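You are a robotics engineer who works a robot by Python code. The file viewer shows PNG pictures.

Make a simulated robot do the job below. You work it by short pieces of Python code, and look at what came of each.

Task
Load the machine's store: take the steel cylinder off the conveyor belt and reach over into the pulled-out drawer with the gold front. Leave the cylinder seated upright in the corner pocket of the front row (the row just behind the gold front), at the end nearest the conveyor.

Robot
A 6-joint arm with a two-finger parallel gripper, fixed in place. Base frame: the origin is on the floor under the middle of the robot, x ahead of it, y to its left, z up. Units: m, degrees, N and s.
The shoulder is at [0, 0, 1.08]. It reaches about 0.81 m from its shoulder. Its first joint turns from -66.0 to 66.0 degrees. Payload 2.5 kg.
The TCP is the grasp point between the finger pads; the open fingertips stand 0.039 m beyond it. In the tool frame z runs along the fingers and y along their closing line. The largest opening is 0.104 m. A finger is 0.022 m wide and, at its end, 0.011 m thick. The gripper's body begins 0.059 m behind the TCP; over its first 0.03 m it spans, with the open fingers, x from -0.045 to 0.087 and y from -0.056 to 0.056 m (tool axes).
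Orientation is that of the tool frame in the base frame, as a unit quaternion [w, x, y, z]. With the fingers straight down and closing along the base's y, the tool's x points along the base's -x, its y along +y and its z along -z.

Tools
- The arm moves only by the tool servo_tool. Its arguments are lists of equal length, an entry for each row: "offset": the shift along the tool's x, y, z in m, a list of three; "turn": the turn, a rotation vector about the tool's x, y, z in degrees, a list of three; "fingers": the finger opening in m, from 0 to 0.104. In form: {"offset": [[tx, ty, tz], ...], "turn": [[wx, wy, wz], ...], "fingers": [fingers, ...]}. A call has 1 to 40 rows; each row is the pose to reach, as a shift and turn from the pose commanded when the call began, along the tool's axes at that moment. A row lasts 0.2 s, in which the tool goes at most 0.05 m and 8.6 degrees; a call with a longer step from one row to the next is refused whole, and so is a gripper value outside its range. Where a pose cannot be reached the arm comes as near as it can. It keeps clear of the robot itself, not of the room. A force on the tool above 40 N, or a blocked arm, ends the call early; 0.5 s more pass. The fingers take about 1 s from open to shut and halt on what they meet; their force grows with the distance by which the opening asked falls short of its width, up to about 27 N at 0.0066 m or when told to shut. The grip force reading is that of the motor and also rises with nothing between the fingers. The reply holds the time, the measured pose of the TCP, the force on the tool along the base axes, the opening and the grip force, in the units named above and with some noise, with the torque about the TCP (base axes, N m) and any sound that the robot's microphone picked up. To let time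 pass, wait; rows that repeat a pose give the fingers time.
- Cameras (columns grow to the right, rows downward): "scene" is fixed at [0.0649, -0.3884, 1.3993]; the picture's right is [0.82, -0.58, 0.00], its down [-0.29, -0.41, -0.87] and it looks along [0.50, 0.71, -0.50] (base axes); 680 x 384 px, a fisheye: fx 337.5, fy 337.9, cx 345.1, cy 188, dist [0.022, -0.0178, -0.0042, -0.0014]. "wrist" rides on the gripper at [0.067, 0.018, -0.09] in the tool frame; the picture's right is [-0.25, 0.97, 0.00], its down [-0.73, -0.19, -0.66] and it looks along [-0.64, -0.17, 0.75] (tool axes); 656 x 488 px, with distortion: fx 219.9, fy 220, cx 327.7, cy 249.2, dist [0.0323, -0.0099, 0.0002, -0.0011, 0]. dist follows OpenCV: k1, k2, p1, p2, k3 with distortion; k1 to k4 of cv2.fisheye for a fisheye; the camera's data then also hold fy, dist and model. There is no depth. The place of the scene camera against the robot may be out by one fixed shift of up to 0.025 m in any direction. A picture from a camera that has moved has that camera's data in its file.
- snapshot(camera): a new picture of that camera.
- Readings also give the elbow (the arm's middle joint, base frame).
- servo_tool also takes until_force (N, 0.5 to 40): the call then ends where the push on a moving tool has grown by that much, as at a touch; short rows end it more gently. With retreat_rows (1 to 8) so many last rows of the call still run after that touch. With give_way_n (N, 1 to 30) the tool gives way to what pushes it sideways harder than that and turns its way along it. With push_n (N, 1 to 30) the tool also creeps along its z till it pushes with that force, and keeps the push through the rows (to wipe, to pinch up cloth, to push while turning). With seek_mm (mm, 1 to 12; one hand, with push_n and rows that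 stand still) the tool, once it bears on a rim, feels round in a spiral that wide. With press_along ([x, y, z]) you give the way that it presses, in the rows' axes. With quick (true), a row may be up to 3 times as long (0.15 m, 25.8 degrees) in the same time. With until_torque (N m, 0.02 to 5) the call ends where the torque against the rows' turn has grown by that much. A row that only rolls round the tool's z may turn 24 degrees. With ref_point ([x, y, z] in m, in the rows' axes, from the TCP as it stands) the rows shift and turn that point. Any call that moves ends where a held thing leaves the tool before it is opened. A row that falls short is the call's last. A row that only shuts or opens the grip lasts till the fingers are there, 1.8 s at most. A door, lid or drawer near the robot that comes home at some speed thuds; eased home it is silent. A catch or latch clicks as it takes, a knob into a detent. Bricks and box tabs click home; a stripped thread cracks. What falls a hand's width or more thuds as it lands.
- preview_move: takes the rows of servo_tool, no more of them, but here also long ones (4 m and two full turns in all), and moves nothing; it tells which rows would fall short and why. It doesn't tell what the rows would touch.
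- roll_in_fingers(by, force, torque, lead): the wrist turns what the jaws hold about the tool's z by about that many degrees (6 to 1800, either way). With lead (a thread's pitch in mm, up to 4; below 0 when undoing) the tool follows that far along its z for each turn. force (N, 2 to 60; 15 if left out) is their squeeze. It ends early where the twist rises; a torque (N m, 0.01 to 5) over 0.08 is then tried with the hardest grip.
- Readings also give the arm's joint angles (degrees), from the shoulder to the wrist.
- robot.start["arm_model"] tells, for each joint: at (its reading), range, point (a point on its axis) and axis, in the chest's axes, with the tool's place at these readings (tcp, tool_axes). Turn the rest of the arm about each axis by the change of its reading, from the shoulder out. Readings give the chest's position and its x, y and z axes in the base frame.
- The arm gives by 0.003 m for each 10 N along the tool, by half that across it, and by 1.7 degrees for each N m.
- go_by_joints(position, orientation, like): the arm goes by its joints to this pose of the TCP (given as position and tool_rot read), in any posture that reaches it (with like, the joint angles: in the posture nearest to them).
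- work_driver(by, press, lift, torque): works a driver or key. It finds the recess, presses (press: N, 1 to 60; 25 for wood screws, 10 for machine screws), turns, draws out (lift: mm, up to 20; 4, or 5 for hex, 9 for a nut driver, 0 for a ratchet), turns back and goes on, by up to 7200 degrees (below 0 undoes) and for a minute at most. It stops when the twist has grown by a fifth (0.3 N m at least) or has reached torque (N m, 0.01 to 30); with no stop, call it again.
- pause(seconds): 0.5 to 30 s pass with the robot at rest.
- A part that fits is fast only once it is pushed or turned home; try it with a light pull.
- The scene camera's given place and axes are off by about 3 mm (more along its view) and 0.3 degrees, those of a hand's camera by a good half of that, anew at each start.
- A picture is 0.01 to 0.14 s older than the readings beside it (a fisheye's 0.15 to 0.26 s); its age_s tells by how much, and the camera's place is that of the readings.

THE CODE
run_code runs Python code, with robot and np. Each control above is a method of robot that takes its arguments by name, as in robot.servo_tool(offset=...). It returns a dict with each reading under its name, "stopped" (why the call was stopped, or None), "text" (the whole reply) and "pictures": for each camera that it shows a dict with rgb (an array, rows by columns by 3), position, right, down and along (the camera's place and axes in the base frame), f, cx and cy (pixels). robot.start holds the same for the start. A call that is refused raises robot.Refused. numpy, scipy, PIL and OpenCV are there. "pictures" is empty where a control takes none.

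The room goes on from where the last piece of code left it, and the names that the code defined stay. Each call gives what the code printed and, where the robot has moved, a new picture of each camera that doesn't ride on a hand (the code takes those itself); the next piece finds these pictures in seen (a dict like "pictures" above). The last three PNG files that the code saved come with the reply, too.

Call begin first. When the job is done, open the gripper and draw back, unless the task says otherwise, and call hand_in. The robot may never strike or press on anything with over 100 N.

Request:
begin()

```text
The code runs in /workdir/runs/start0.
clock: 0.0
position: [0.3285, -0.1153, 1.0364]
tool_rot: [-0.001, 0.0, 1.0, -0.001]
force: [0.1, 0.8, 0.1]
moment: [0.02, -0.01, -0.02]
finger_gap: 0.1041
grip_force: 0.0
joint angles: [19.2, 16.2, 0.0, 111.7, -16.5, 60.9, -35.6]
elbow: [0.1123, -0.0396, 1.39]
chest position: [0.0003, -0.0011, 1.0801]
chest axes: [[1.0, 0.0002, 0.0], [-0.0002, 1.0, 0.0], [0.0, 0.0, 1.0]]
at 0 s; pictures: scene
```

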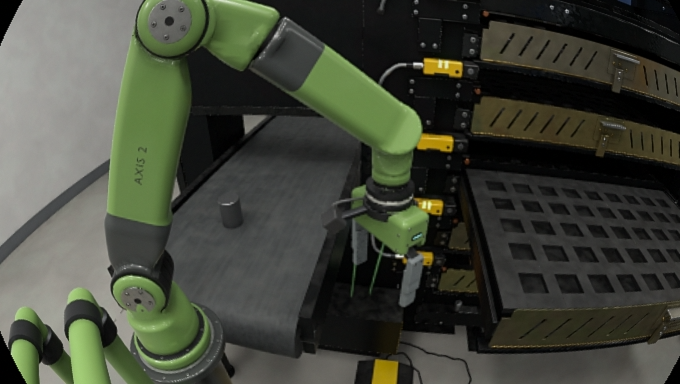

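```python
from PIL import Image
import cv2, json
s=robot.start
for k,v in s.items():
    if k not in('pictures','text'): print(k,v)
for c in ('scene','wrist'):
    r=robot.snapshot(camera=c)
    p=r['pictures'][c]
    print({k:v for k,v in p.items() if k!='rgb'})
    im=Image.fromarray(p['rgb']); im.resize((im.width*2,im.height*2),Image.LANCZOS).save(c+'.png')
```

```text
stopped None
clock 0.0
position [0.3285, -0.1153, 1.0364]
tool_rot [-0.001, 0.0, 1.0, -0.001]
force [0.1, 0.8, 0.1]
moment [0.02, -0.01, -0.02]
finger_gap 0.1041
grip_force 0.0
joint angles [19.2, 16.2, 0.0, 111.7, -16.5, 60.9, -35.6]
elbow [0.1123, -0.0396, 1.39]
chest position [0.0003, -0.0011, 1.0801]
chest axes [[1.0, 0.0002, 0.0], [-0.0002, 1.0, 0.0], [0.0, 0.0, 1.0]]
arm_model {'at': [19.25, 16.18, 0.0, 111.7, -16.5, 60.89, -35.56], 'range': [[-64.0, 64.0], [-84.0, 118.0], [0.0, 0.0], [2.0, 147.0], [-164.0, 164.0], [-164.0, 164.0], [-172.0, 172.0]], 'point': [[0.0, 0.0, -0.115], [0.0, 0.0, 0.0], [0.026, -0.0091, 0.0951], [0.1116, -0.039, 0.3093], [0.1919, -0.067, 0.2778], [0.3287, -0.1148, 0.1651], [0.3287, -0.1149, 0.1011]], 'axis': [[0.0, 0.0, -1.0], [0.3297, 0.9441, 0.0], [0.0, 0.0, 0.0], [0.3297, 0.9441, 0.0], [0.7451, -0.2602, -0.6141], [0.5039, 0.7035, -0.5012], [0.0005, -0.0019, -1.0]], 'slides': [False, False, False, False, False, False, False], 'tcp': [0.3288, -0.1152, -0.0434], 'tool_axes': [[-1.0, 0.0, -0.0005], [0.0001, 1.0, -0.0019], [0.0005, -0.0019, -1.0]]}
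{'position': array([ 0.0649, -0.3884,  1.3993]), 'right': array([ 0.8161, -0.5779,  0.    ]), 'down': array([-0.288 , -0.4067, -0.867 ]), 'along': array([ 0.5011,  0.7075, -0.4983]), 'f': 337.5, 'cx': 345.1, 'cy': 188.0, 'fy': 337.9, 'dist': array([ 0.022 , -0.0178, -0.0042, -0.0014]), 'model': 'fisheye', 'age_s': 0.186}
{'position': array([ 0.2606, -0.0966,  1.1256]), 'right': array([ 0.2524,  0.9676, -0.0014]), 'down': array([ 0.728, -0.189,  0.659]), 'along': array([ 0.6374, -0.1672, -0.7522]), 'f': 219.9, 'cx': 327.7, 'cy': 249.2, 'fy': 220.0, 'dist': array([ 0.0323, -0.0099,  0.0002, -0.0011,  0.    ]), 'model': 'radial', 'age_s': 0.022}
at 0 s; pictures: scene.png, wrist.png
```

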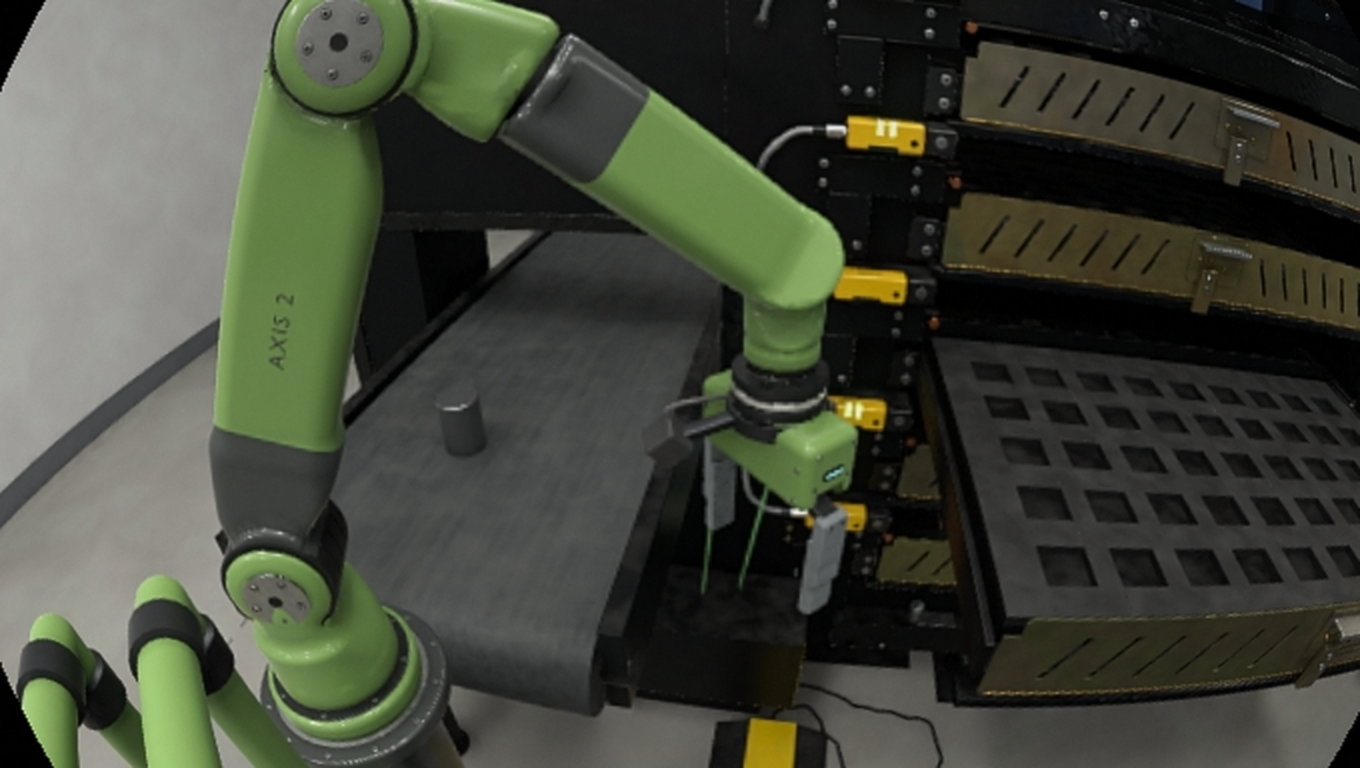

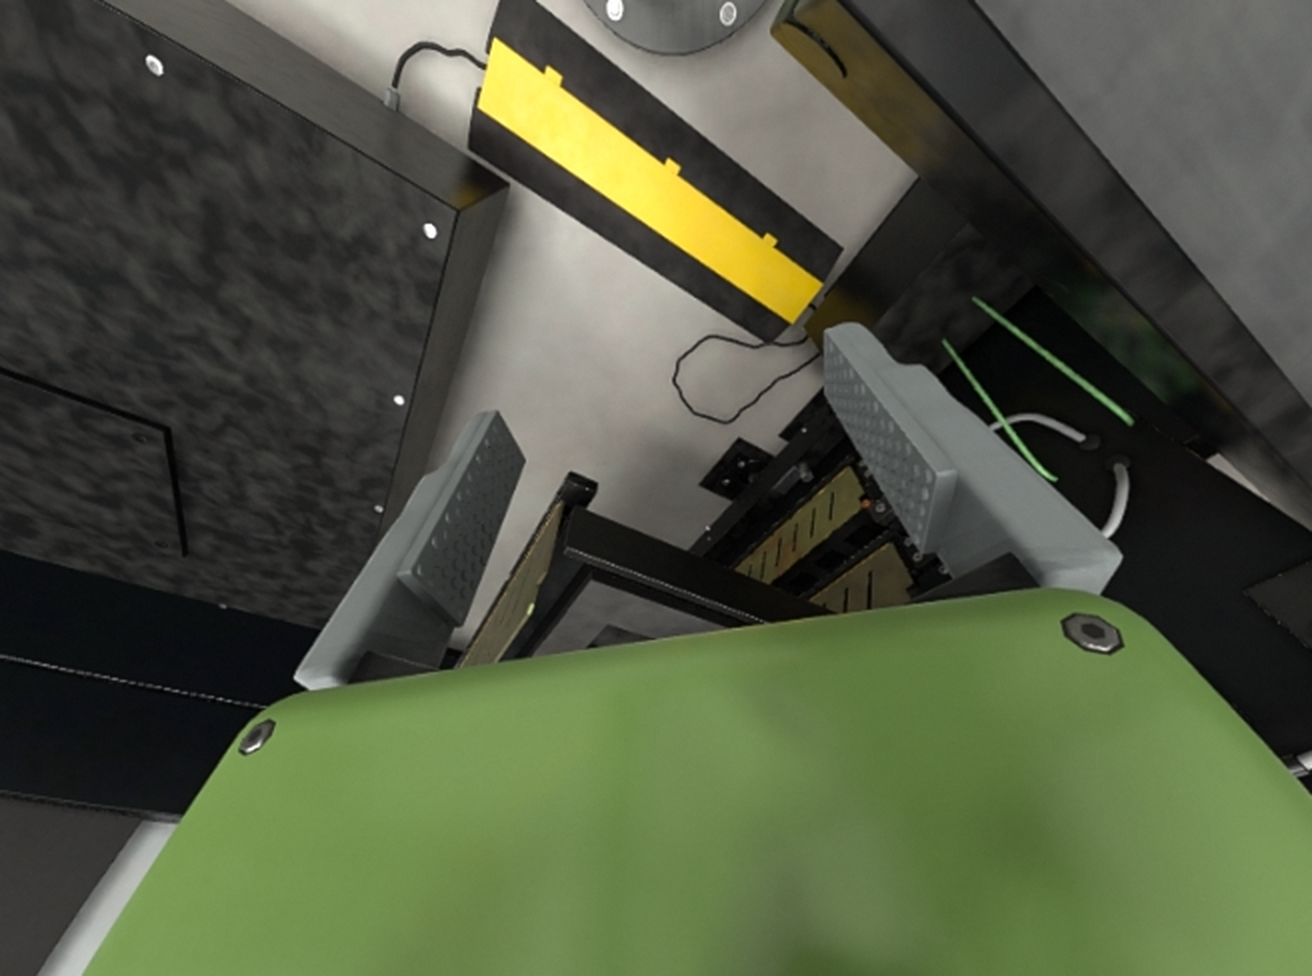

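```python
from scipy.spatial.transform import Rotation as Rot
np.set_printoptions(precision=4,suppress=True)
def Kof(p): return np.array([[p['f'],0,p['cx']],[0,p.get('fy',p['f']),p['cy']],[0,0,1.]])
def Rc(p): return np.array([p['right'],p['down'],p['along']]).T
def ray(p,u,v):
    pt=np.array([[[u,v]]],float)
    if p['model']=='fisheye': n=cv2.fisheye.undistortPoints(pt,Kof(p),np.array(p['dist'],float))
    else: n=cv2.undistortPointsIter(pt,Kof(p),np.array(p['dist'],float),None,None,(3,100,1e-9))
    d=Rc(p)@np.array([n[0,0,0],n[0,0,1],1]); return np.array(p['position']),d/np.linalg.norm(d)
def proj(p,X):
    X=np.atleast_2d(X).astype(float); c=(X-p['position'])@Rc(p)
    if p['model']=='fisheye': return cv2.fisheye.projectPoints(c[None],np.zeros(3),np.zeros(3),Kof(p),np.array(p['dist'],float))[0][0]
    return cv2.projectPoints(c,np.zeros(3),np.zeros(3),Kof(p),np.array(p['dist'],float))[0][:,0]
def onz(p,u,v,z):
    o,d=ray(p,u,v); return o+d*(z-o[2])/d[2]
def tri(obs):
    A=np.zeros((3,3));b=np.zeros(3);rs=[]
    for p,u,v in obs:
        o,d=ray(p,u,v);M=np.eye(3)-np.outer(d,d);A+=M;b+=M@o;rs.append((o,M))
    X=np.linalg.solve(A,b); return X,[float(np.linalg.norm(M@(X-o))) for o,M in rs]
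def snap(c): return robot.snapshot(camera=c)['pictures'][c]
def save(p,name,box=None,sc=2,gamma=1.0):
    a=p['rgb']
    if gamma!=1: a=(255*(a/255.)**gamma).astype(np.uint8)
    im=Image.fromarray(a)
    if box: im=im.crop(box)
    im.resize((int(im.width*sc),int(im.height*sc)),Image.BICUBIC).save(name)
S0=snap('scene');W0=snap('wrist')
for z in (0.8,0.85,0.9,0.95,1.0):
    print(z,'cyl',onz(S0,232,224,z),'pocket',onz(S0,533,283,z),'drawer corner',onz(S0,513,309,z), onz(W0,296,290,z))
print(tri([(S0,503,310),(W0,296,290)]))
save(S0,'a.png',(440,140,680,384),5,0.6)
save(S0,'b.png',(180,160,300,260),8,0.8)
save(W0,'c.png',(200,200,450,360),5,0.6)
```

```text
0.8 cyl [0.251  0.4826 0.8   ] pocket [ 0.7808 -0.228   0.8   ] drawer corner [ 0.6601 -0.2379  0.8   ] [ 0.6409 -0.273   0.8   ]
0.85 cyl [0.2355 0.41   0.85  ] pocket [ 0.7211 -0.2414  0.85  ] drawer corner [ 0.6104 -0.2504  0.85  ] [ 0.5825 -0.2459  0.85  ]
0.9 cyl [0.2199 0.3373 0.9   ] pocket [ 0.6613 -0.2548  0.9   ] drawer corner [ 0.5608 -0.263   0.9   ] [ 0.5241 -0.2188  0.9   ]
0.95 cyl [0.2044 0.2646 0.95  ] pocket [ 0.6016 -0.2682  0.95  ] drawer corner [ 0.5111 -0.2755  0.95  ] [ 0.4657 -0.1917  0.95  ]
1.0 cyl [0.1889 0.1919 1.    ] pocket [ 0.5419 -0.2815  1.    ] drawer corner [ 0.4615 -0.2881  1.    ] [ 0.4073 -0.1646  1.    ]
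(array([ 0.574 , -0.2402,  0.8619]), [0.0036383098517101457, 0.0036383098517102225])
at 0 s; pictures: a.png, b.png, c.png
```

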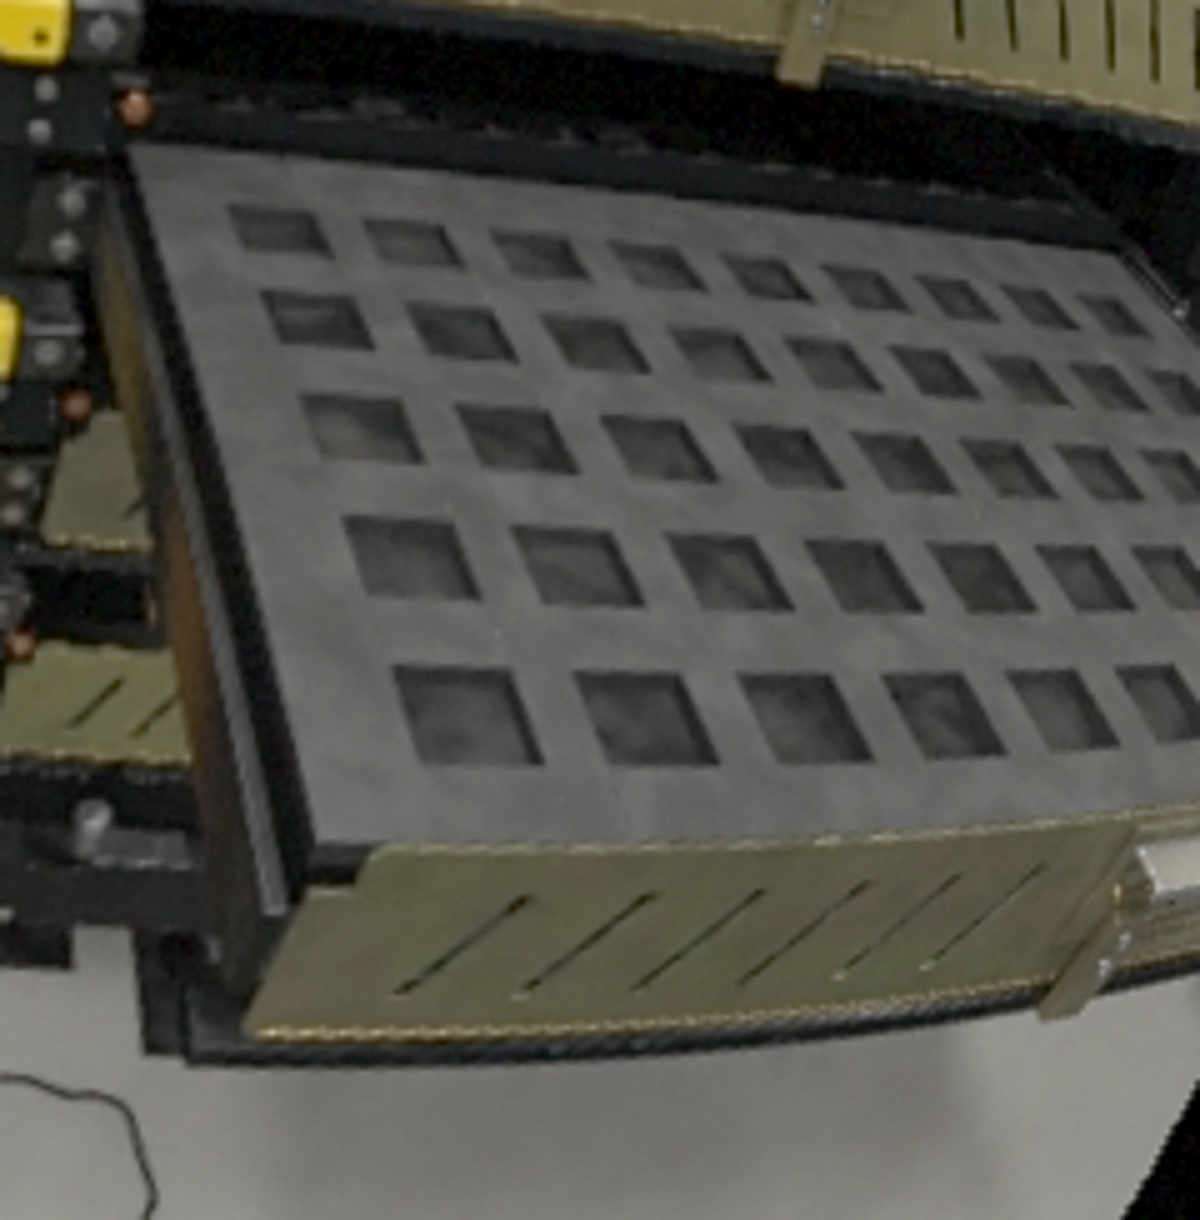

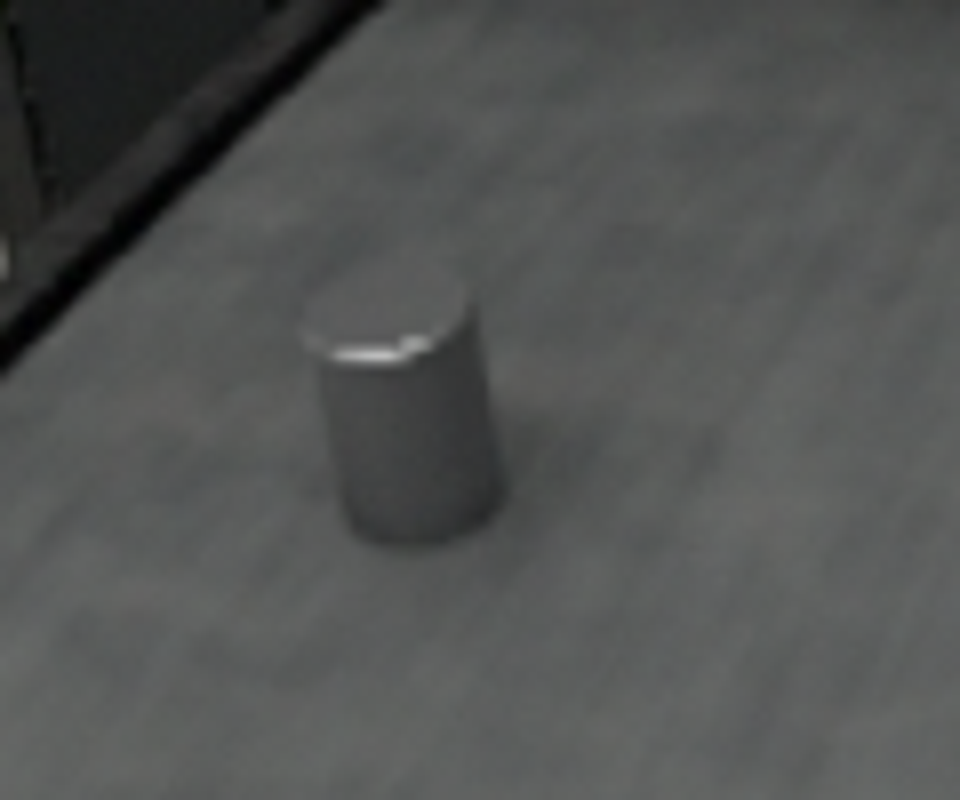

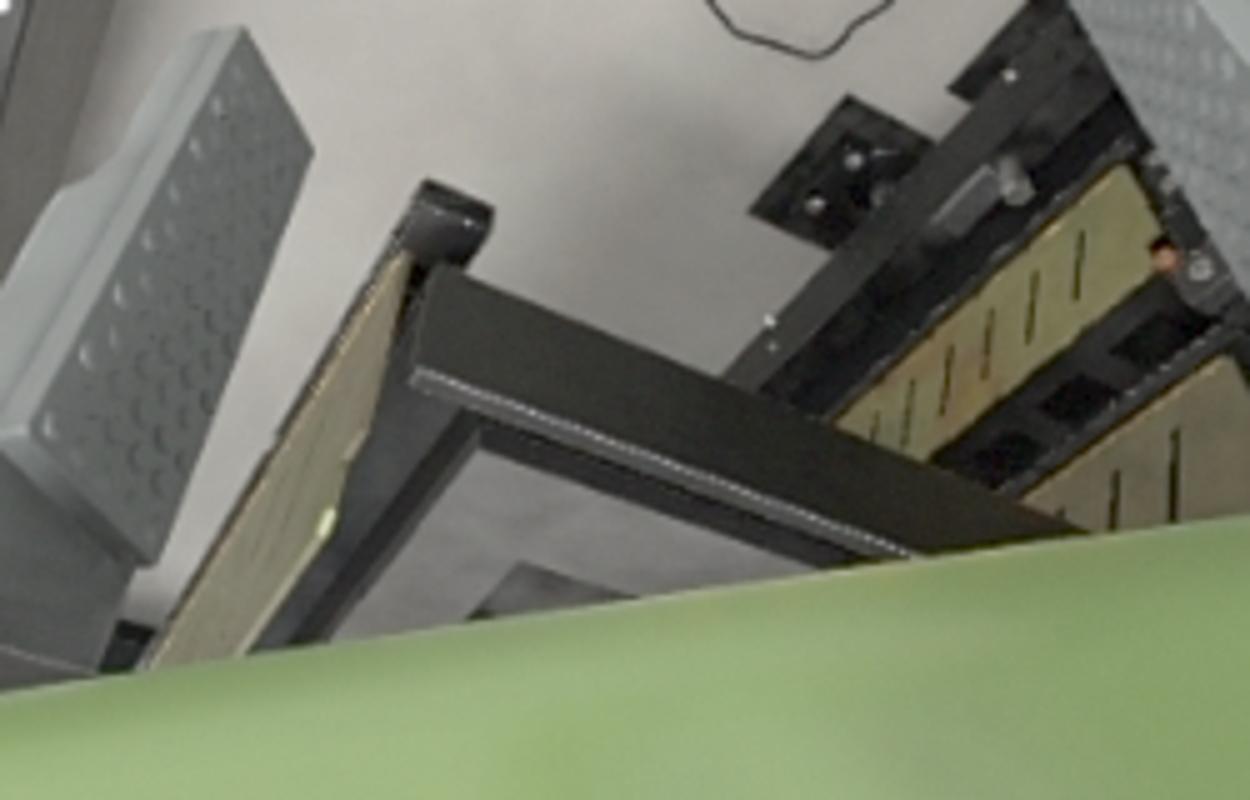

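```python
for nm,(u,v) in dict(back=(466,169),front=(503,309),p1=(519,273),p2=(542,273.5),p3=(548.5,293),p4=(524.5,293),far=(664,190)).items(): print(nm,onz(S0,u,v,0.862))
def q2R(q): return Rot.from_quat([q[1],q[2],q[3],q[0]]).as_matrix()
def R2q(R):
    x=Rot.from_matrix(R).as_quat(); return [x[3],x[0],x[1],x[2]]
def Rdown(yaw): return Rot.from_euler('z',yaw,degrees=True).as_matrix()@np.diag([-1.,1,-1])
st=dict(p=np.array(s['position']),R=q2R(s['tool_rot']),g=0.104,last=s)
def upd(r):
    st['last']=r; st['p']=np.array(r['position']); st['R']=q2R(r['tool_rot'])
def show(r): print({k:r.get(k) for k in ('stopped','clock','position','tool_rot','force','moment','finger_gap','grip_force','joint angles')})
def rows(p,R=None,g=None,step=0.03,astep=6,hold=0):
    p0,R0=st['p'],st['R']
    if R is None: R=R0
    if g is None: g=st['g']
    d=R0.T@(np.array(p)-p0); w=Rot.from_matrix(R0.T@R).as_rotvec(degrees=True)
    n=int(max(1,np.ceil(np.linalg.norm(d)/step),np.ceil(np.linalg.norm(w)/astep)))
    t=list(np.arange(1,n+1)/n)+[1.]*hold
    return dict(offset=[(d*k).tolist() for k in t],turn=[(w*k).tolist() for k in t],fingers=[g]*len(t))
def move(p,R=None,g=None,step=0.03,astep=6,hold=0,**kw):
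    a=rows(p,R,g,step,astep,hold)
    r=robot.servo_tool(**a,**kw); st['g']=a['fingers'][-1]; upd(r); show(r); return r
def prev(p,R=None):
    r=robot.preview_move(**rows(p,R)); print(r['text'])
prev([0.52,-0.22,1.07],Rdown(0))
prev([0.68,-0.25,1.0],Rdown(0))
prev([0.68,-0.25,0.9],Rdown(-35))
prev([0.25,0.25,1.07],Rdown(50))
```

```text
back [1.0532 0.2305 0.862 ]
front [ 0.5813 -0.2372  0.862 ]
p1 [ 0.7095 -0.2004  0.862 ]
p2 [ 0.7558 -0.245   0.862 ]
p3 [ 0.7072 -0.2908  0.862 ]
p4 [ 0.661  -0.2464  0.862 ]
far [ 1.79   -0.4871  0.862 ]
every row is in reach
would fall short: row 9, 10, 11, 12, 13 (row 9: the arm is stretched; short by 0.023 m and 0.0 degrees; no clear posture reaches the last pose from here)
would fall short: row 10, 11, 12, 13, 14 (row 10: the arm is stretched; short by 0.02 m and 2.0 degrees; no clear posture reaches the last pose from here)
every row is in reach
at 0 s; pictures: scene
```

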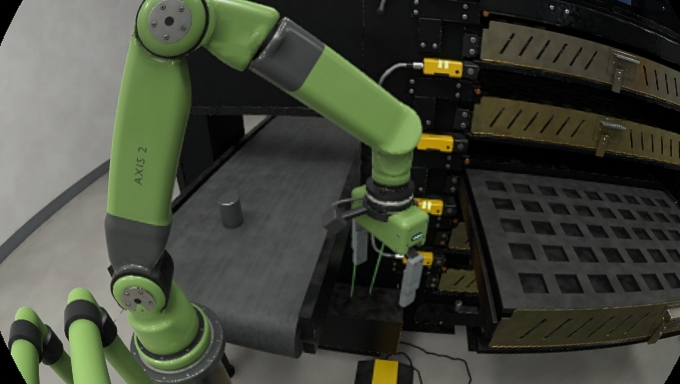

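```python
move([0.45,-0.2,1.10],Rdown(0))
W1=snap('wrist');save(W1,'a.png',None,2,0.7)
```

```text
{'stopped': None, 'clock': 1.8, 'position': [0.4501, -0.1991, 1.1001], 'tool_rot': [-0.001, 0.0, 1.0, 0.0], 'force': [0.1, 0.1, 0.3], 'moment': [-0.01, -0.03, 0.02], 'finger_gap': 0.1041, 'grip_force': 0.0, 'joint angles': [23.9, 37.0, 0.0, 62.5, -29.3, 96.5, -53.2]}
at 2 s; pictures: scene, a.png
```

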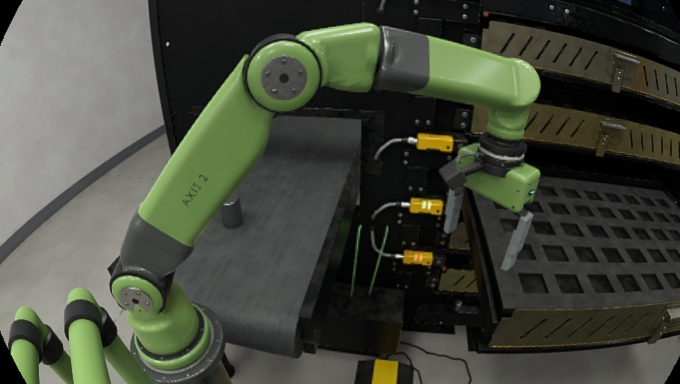

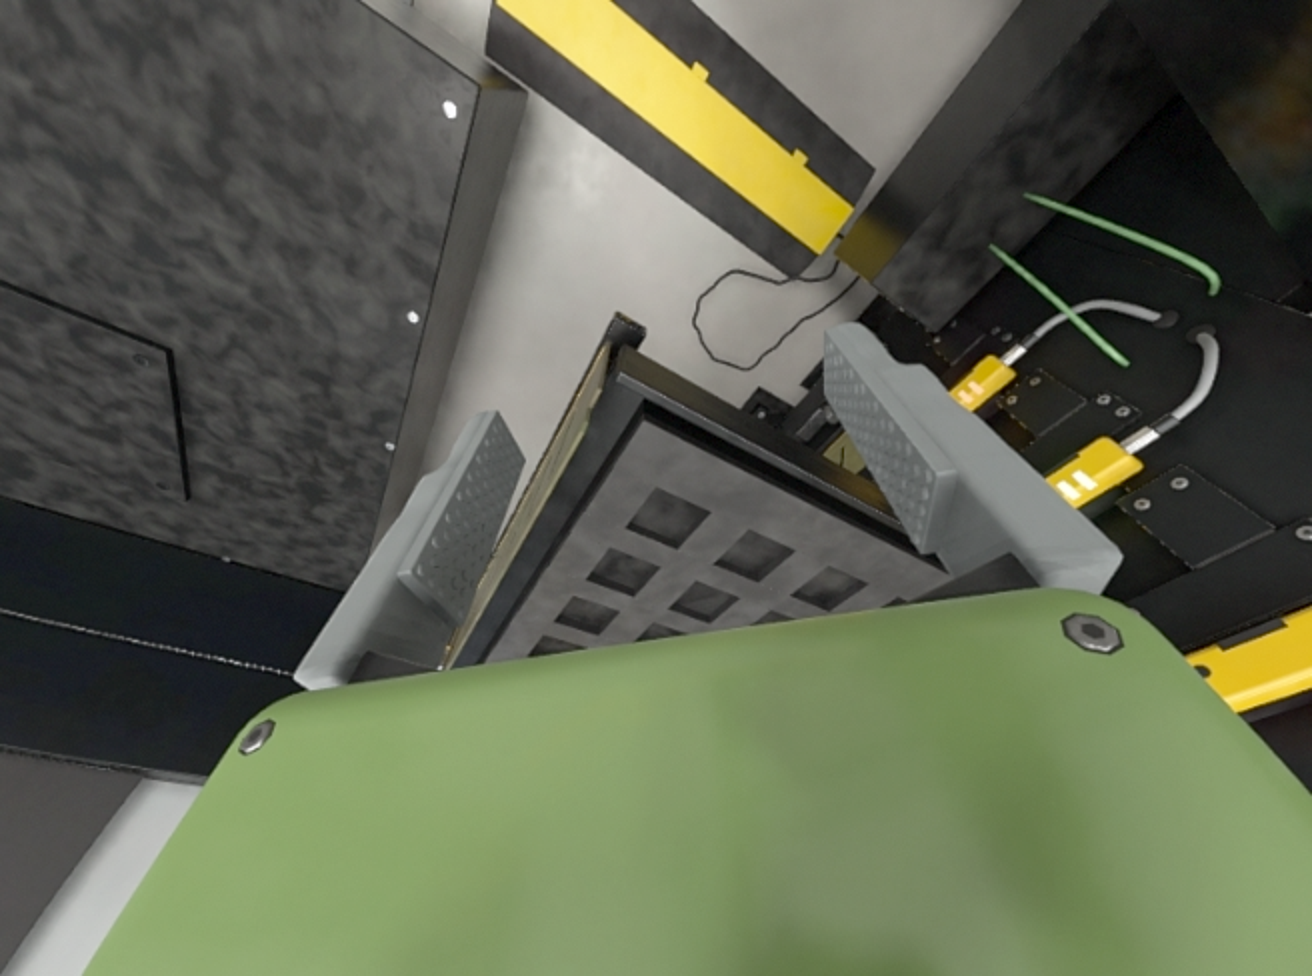

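```python
print('foam',tri([(W0,296,289.5),(W1,322,209.5)]))
print('pk',tri([(W0,304,312.5),(W1,328.5,244)]))
print('pk',tri([(S0,524.5,293),(W1,328.5,244)]))
print(tri([(S0,519,273),(W1,355,257)]))
print(tri([(S0,542,273.5),(W1,338.5,274.5)]))
print(tri([(S0,548.5,293),(W1,313,262.5)]))
save(W1,'a.png',(260,150,420,330),7,0.6)
```

```text
foam (array([ 0.5684, -0.2404,  0.8604]), [0.0008373539563492851, 0.0008373539563493935])
pk (array([ 0.6436, -0.2489,  0.8622]), [0.00023730653993955867, 0.0002373065399397128])
pk (array([ 0.6375, -0.249 ,  0.877 ]), [0.0051626252443747935, 0.005162625244374786])
(array([ 0.6782, -0.2064,  0.8819]), [0.0051920970155908295, 0.005192097015590868])
(array([ 0.724 , -0.2489,  0.8788]), [0.006461107078319799, 0.006461107078320054])
(array([ 0.6794, -0.292 ,  0.8766]), [0.007100625290270705, 0.007100625290270909])
at 2 s; pictures: a.png
```

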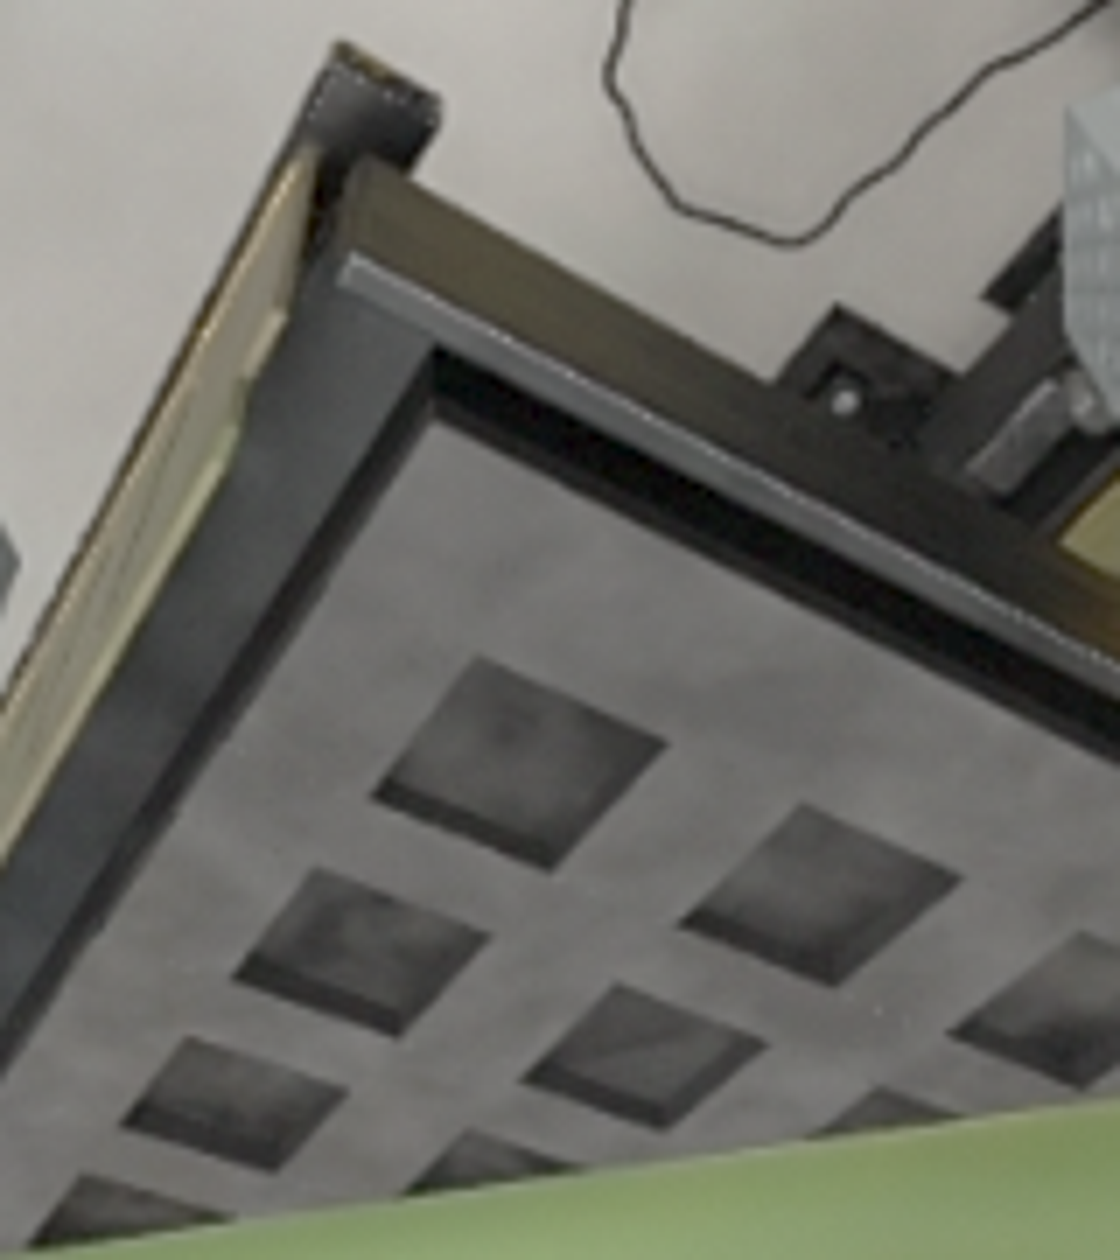

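```python
move([0.52,-0.22,1.02],Rdown(0))
W2=snap('wrist');save(W2,'a.png',None,2,0.7)
move([0.44,-0.34,1.05],Rdown(10))
W3=snap('wrist');save(W3,'b.png',None,2,0.7)
```

```text
{'stopped': None, 'clock': 3.0, 'position': [0.5201, -0.2188, 1.0202], 'tool_rot': [-0.001, 0.0, 1.0, -0.001], 'force': [-0.1, 0.6, 0.5], 'moment': [-0.03, -0.02, -0.06], 'finger_gap': 0.1041, 'grip_force': 0.1, 'joint angles': [22.9, 57.8, 0.0, 39.0, -31.0, 100.3, -53.8]}
{'stopped': None, 'clock': 4.5, 'position': [0.4398, -0.3421, 1.0502], 'tool_rot': [0.004, -0.087, 0.996, 0.003], 'force': [-0.3, -0.3, -0.8], 'moment': [0.01, 0.02, 0.0], 'finger_gap': 0.1041, 'grip_force': 0.1, 'joint angles': [38.1, 55.0, 0.0, 38.4, -32.5, 104.7, -81.1]}
at 5 s; pictures: scene, a.png, b.png
```

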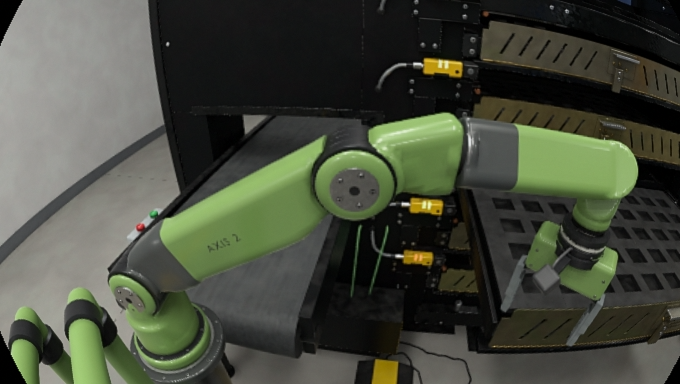

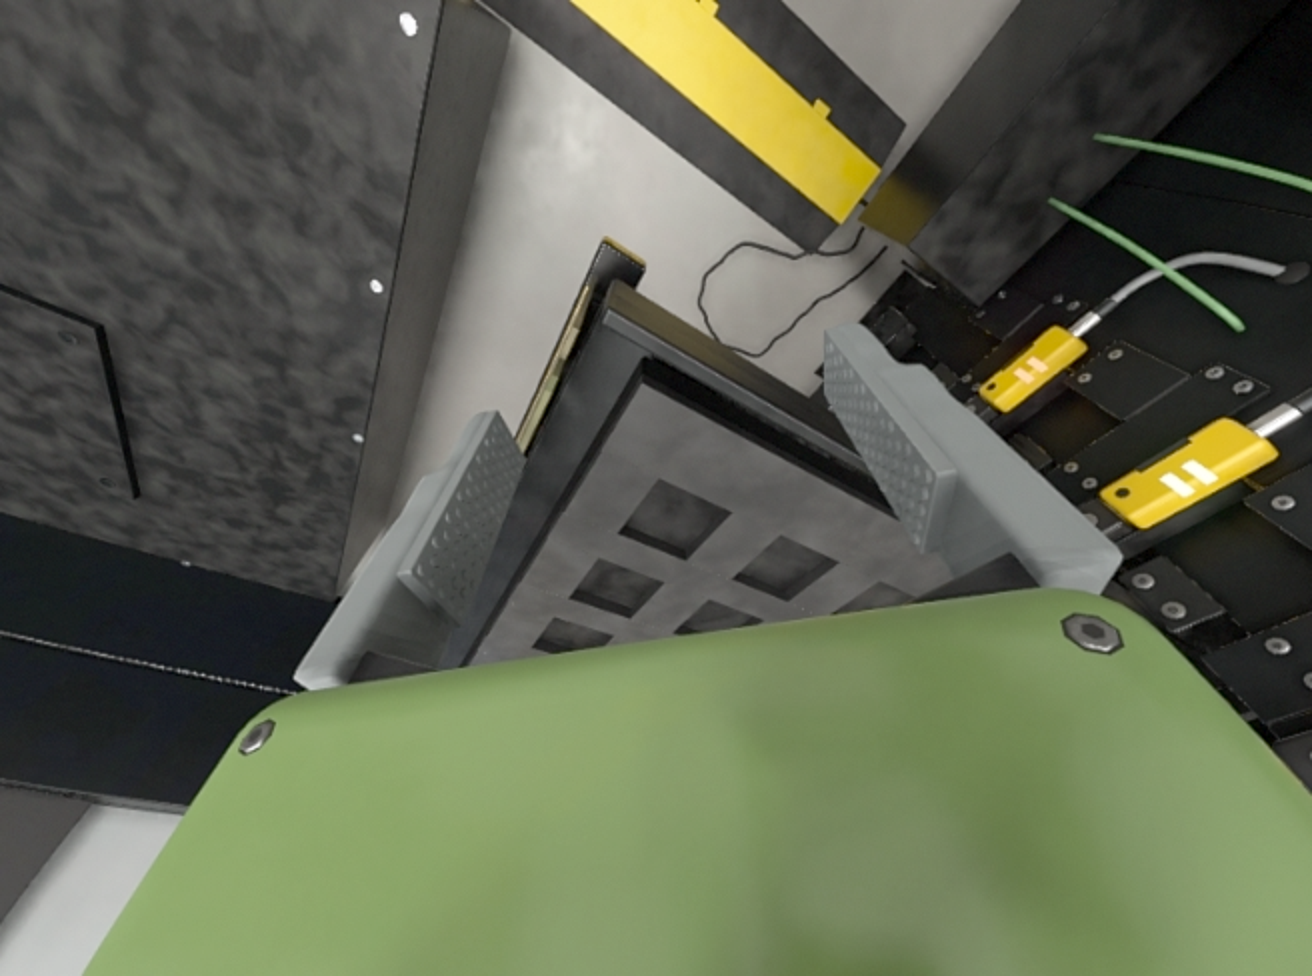

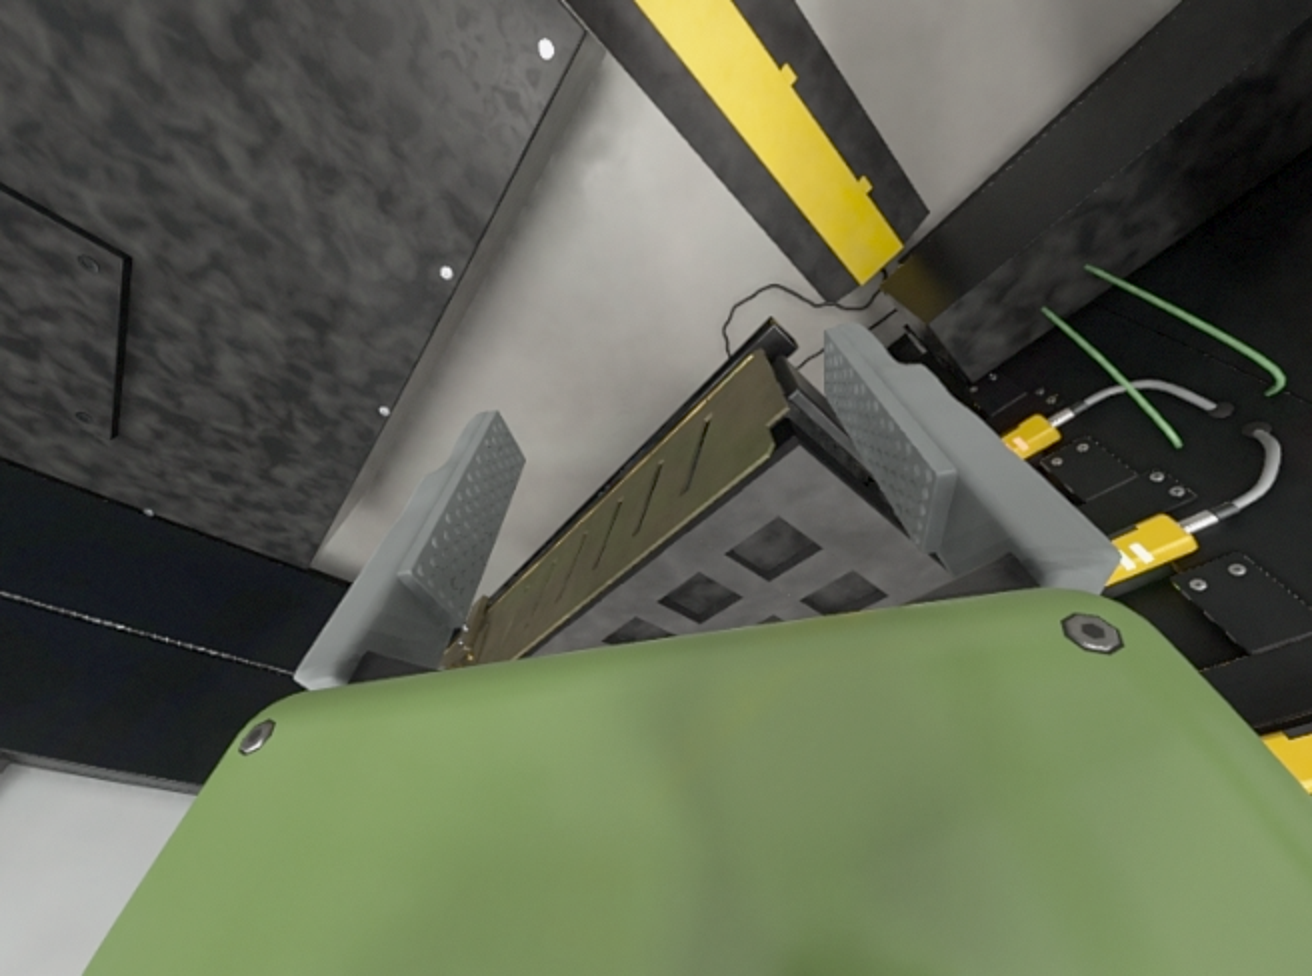

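```python
save(W2,'a.png',(250,110,410,300),7,0.6)
save(W3,'b.png',(300,150,460,320),7,0.6)
```

```text
at 5 s; pictures: a.png, b.png
```

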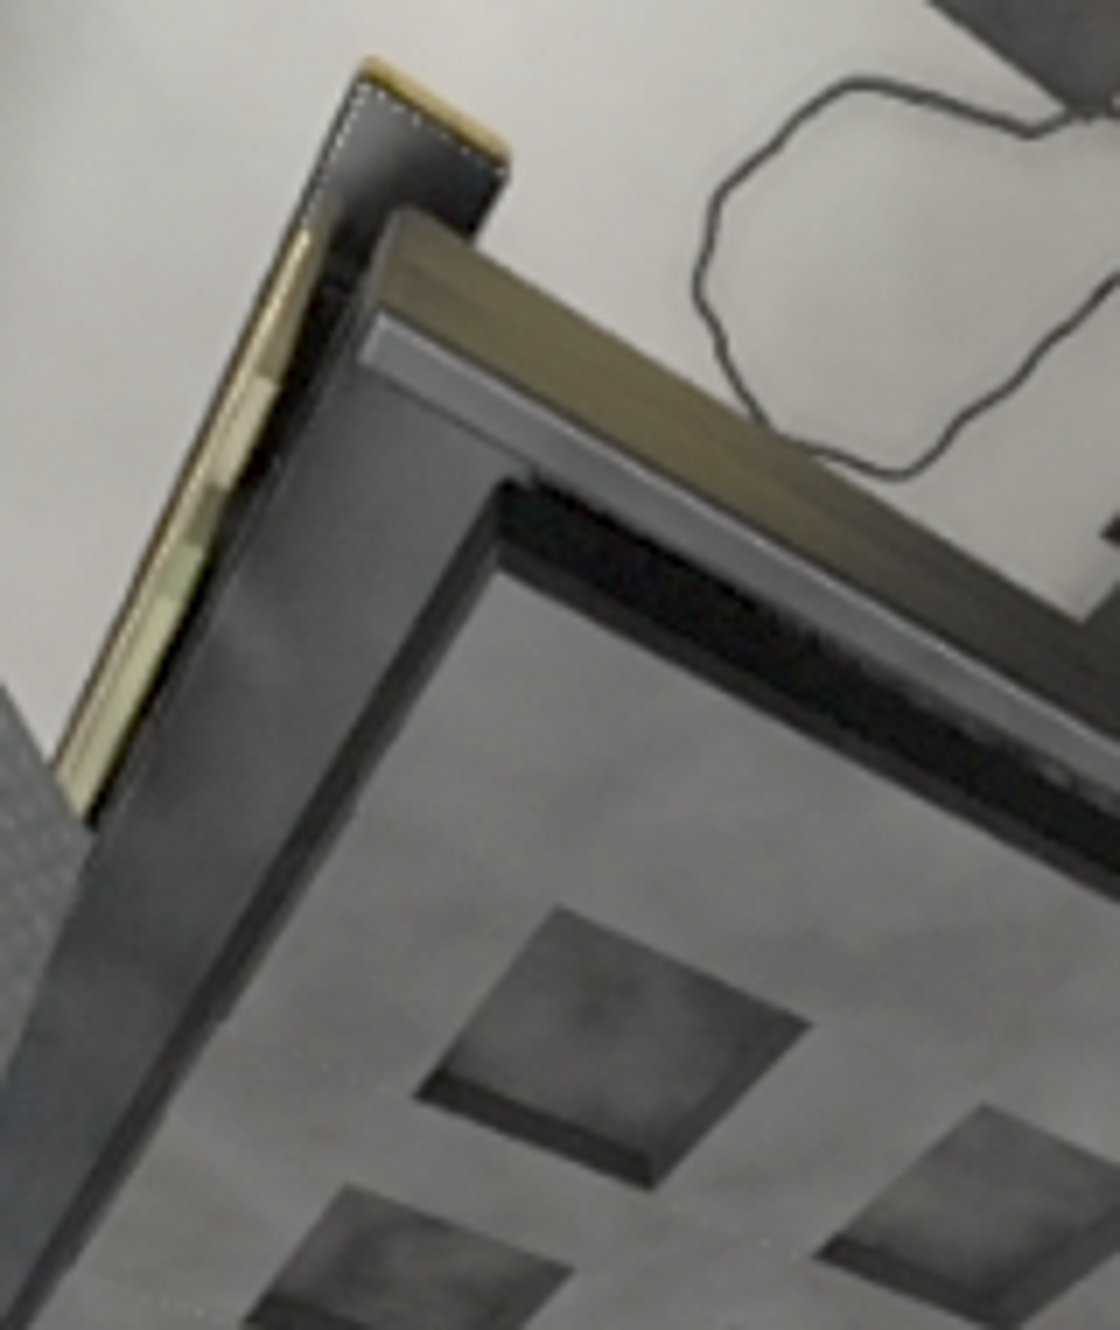

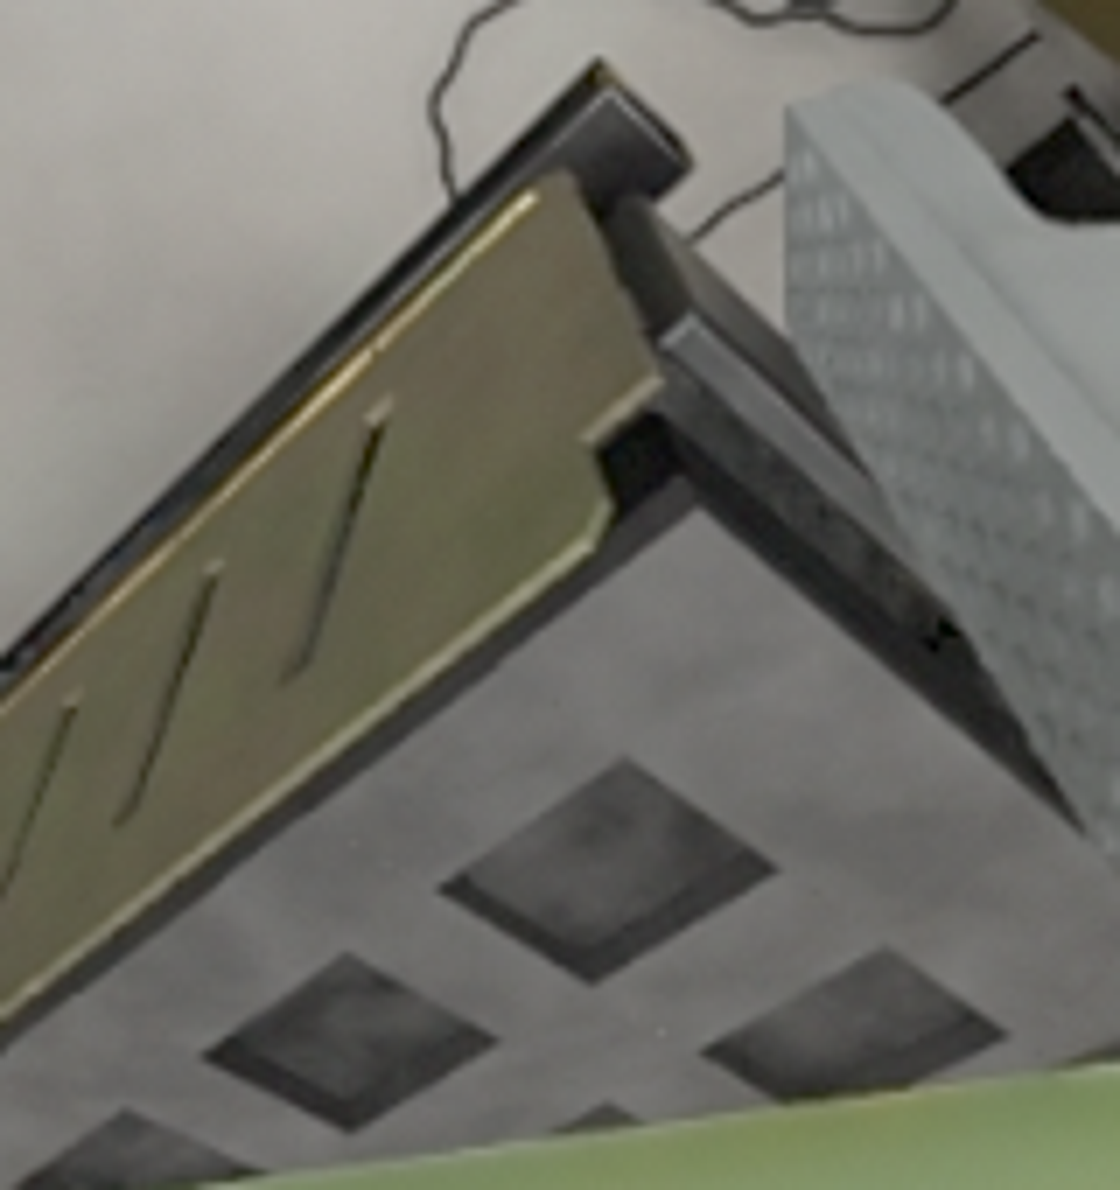

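```python
def px(p,box,sc): return lambda x,y:(p,box[0]+x/sc-0.5,box[1]+y/sc-0.5)
w0=px(W0,(200,200),5);w1=px(W1,(260,150),7);w2=px(W2,(250,110),7);w3=px(W3,(300,150),7);s0=px(S0,(440,140),5)
pts=dict(
A=[w0(521,563),w1(479,655),w2(559,903),w3(625,755)],
B=[w1(670,743),w2(814,1023),w3(781,870)],
C=[w1(553,875),w2(654,1193),w3(592,987)],
D=[w1(368,796),w2(412,1097),w3(437,888)],
foam=[w0(482,447),w1(436,418),w2(498,570),w3(697,506)],
Cbot=[w1(553,848),w2(652,1155),w3(588,947)],
gold_notch=[w1(243,381),w2(212,484),w3(586,438)],
gold_top=[w0(327,530),w1(228,455),w2(185,575),w3(594,543)],
gold_c=[w1(282,312),w2(265,378),w3(661,380)],
side=[w0(416,370),w1(350,257),w2(385,312),w3(692,315)],
A2=[w1(318,866),w2(348,1183),w3(348,952)],
A3=[w1(805,802),w2(986,1103),w3(885,946)])
P={}
for k,o in pts.items():
    X,e=tri(o);P[k]=X;print(k,X,np.round(e,4))
print([np.linalg.norm(P[a]-P[b]) for a,b in ('AB','BC','CD','DA')], np.mean([P[k] for k in 'ABCD'],0))
for k,(x,y) in dict(A=(423,766),B=(392,665),C=(512,667),D=(545,766)).items():
    o,d=ray(*s0(x,y));v=P[k]-o;print(k,v-d*(v@d))
```

```text
A [ 0.6437 -0.2503  0.8597] [0.0013 0.0007 0.0002 0.0008]
B [ 0.6911 -0.2046  0.8582] [0.0006 0.0007 0.0001]
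C [ 0.7386 -0.2506  0.8575] [0.0005 0.0007 0.0002]
D [ 0.6889 -0.2967  0.8596] [0.0011 0.0013 0.0002]
foam [ 0.5706 -0.2421  0.8568] [0.0011 0.0011 0.001  0.0002]
Cbot [ 0.7369 -0.2499  0.846 ] [0.0006 0.0011 0.0017]
gold_notch [ 0.5325 -0.2754  0.887 ] [0.0002 0.0006 0.0006]
gold_top [ 0.537  -0.2774  0.9106] [0.0003 0.0006 0.0012 0.0018]
gold_c [ 0.5204 -0.2622  0.886 ] [0.0009 0.0004 0.0006]
side [ 0.5243 -0.2491  0.8567] [0.0001 0.0007 0.0008 0.0001]
A2 [ 0.7143 -0.3212  0.8591] [0.0008 0.0009 0.0001]
A3 [ 0.7275 -0.1693  0.8567] [0.0009 0.0008 0.0001]
[np.float64(0.06592792750616573), np.float64(0.06612526875488532), np.float64(0.06786480601954976), np.float64(0.06473555409780367)] [ 0.6906 -0.2506  0.8587]
A [-0.0086 -0.003  -0.0103]
B [-0.0084 -0.0044 -0.0116]
C [-0.0087 -0.0047 -0.0125]
D [-0.0086 -0.0048 -0.0112]
at 5 s; pictures: none, as the robot has not moved
```

```python
move([0.40,-0.1,1.12],Rdown(0))
move([0.33,0.12,1.12],Rdown(25))
move([0.22,0.26,1.10],Rdown(58))
C1=snap('wrist');save(C1,'a.png',None,2,0.7)
```

```text
{'stopped': None, 'clock': 6.7, 'position': [0.4004, -0.0989, 1.1172], 'tool_rot': [-0.001, -0.001, 1.0, -0.005], 'force': [0.1, -0.4, 0.5], 'moment': [-0.03, -0.03, 0.02], 'finger_gap': 0.1041, 'grip_force': 0.1, 'joint angles': [13.6, 21.4, 0.0, 85.2, -26.0, 87.2, -39.0]}
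{'stopped': None, 'clock': 8.8, 'position': [0.3299, 0.12, 1.123], 'tool_rot': [0.0, -0.217, 0.976, 0.002], 'force': [0.0, 0.1, 0.4], 'moment': [-0.01, 0.0, 0.0], 'finger_gap': 0.1041, 'grip_force': 0.1, 'joint angles': [-19.9, 10.6, 0.0, 99.6, -23.5, 82.6, -29.0]}
{'stopped': None, 'clock': 10.5, 'position': [0.2199, 0.2596, 1.0999], 'tool_rot': [0.003, -0.485, 0.874, -0.001], 'force': [-0.1, 0.6, 0.2], 'moment': [0.03, 0.0, -0.01], 'finger_gap': 0.1041, 'grip_force': 0.2, 'joint angles': [-49.9, 10.1, 0.0, 105.6, -21.5, 75.6, -29.2]}
at 11 s; pictures: scene, a.png
```

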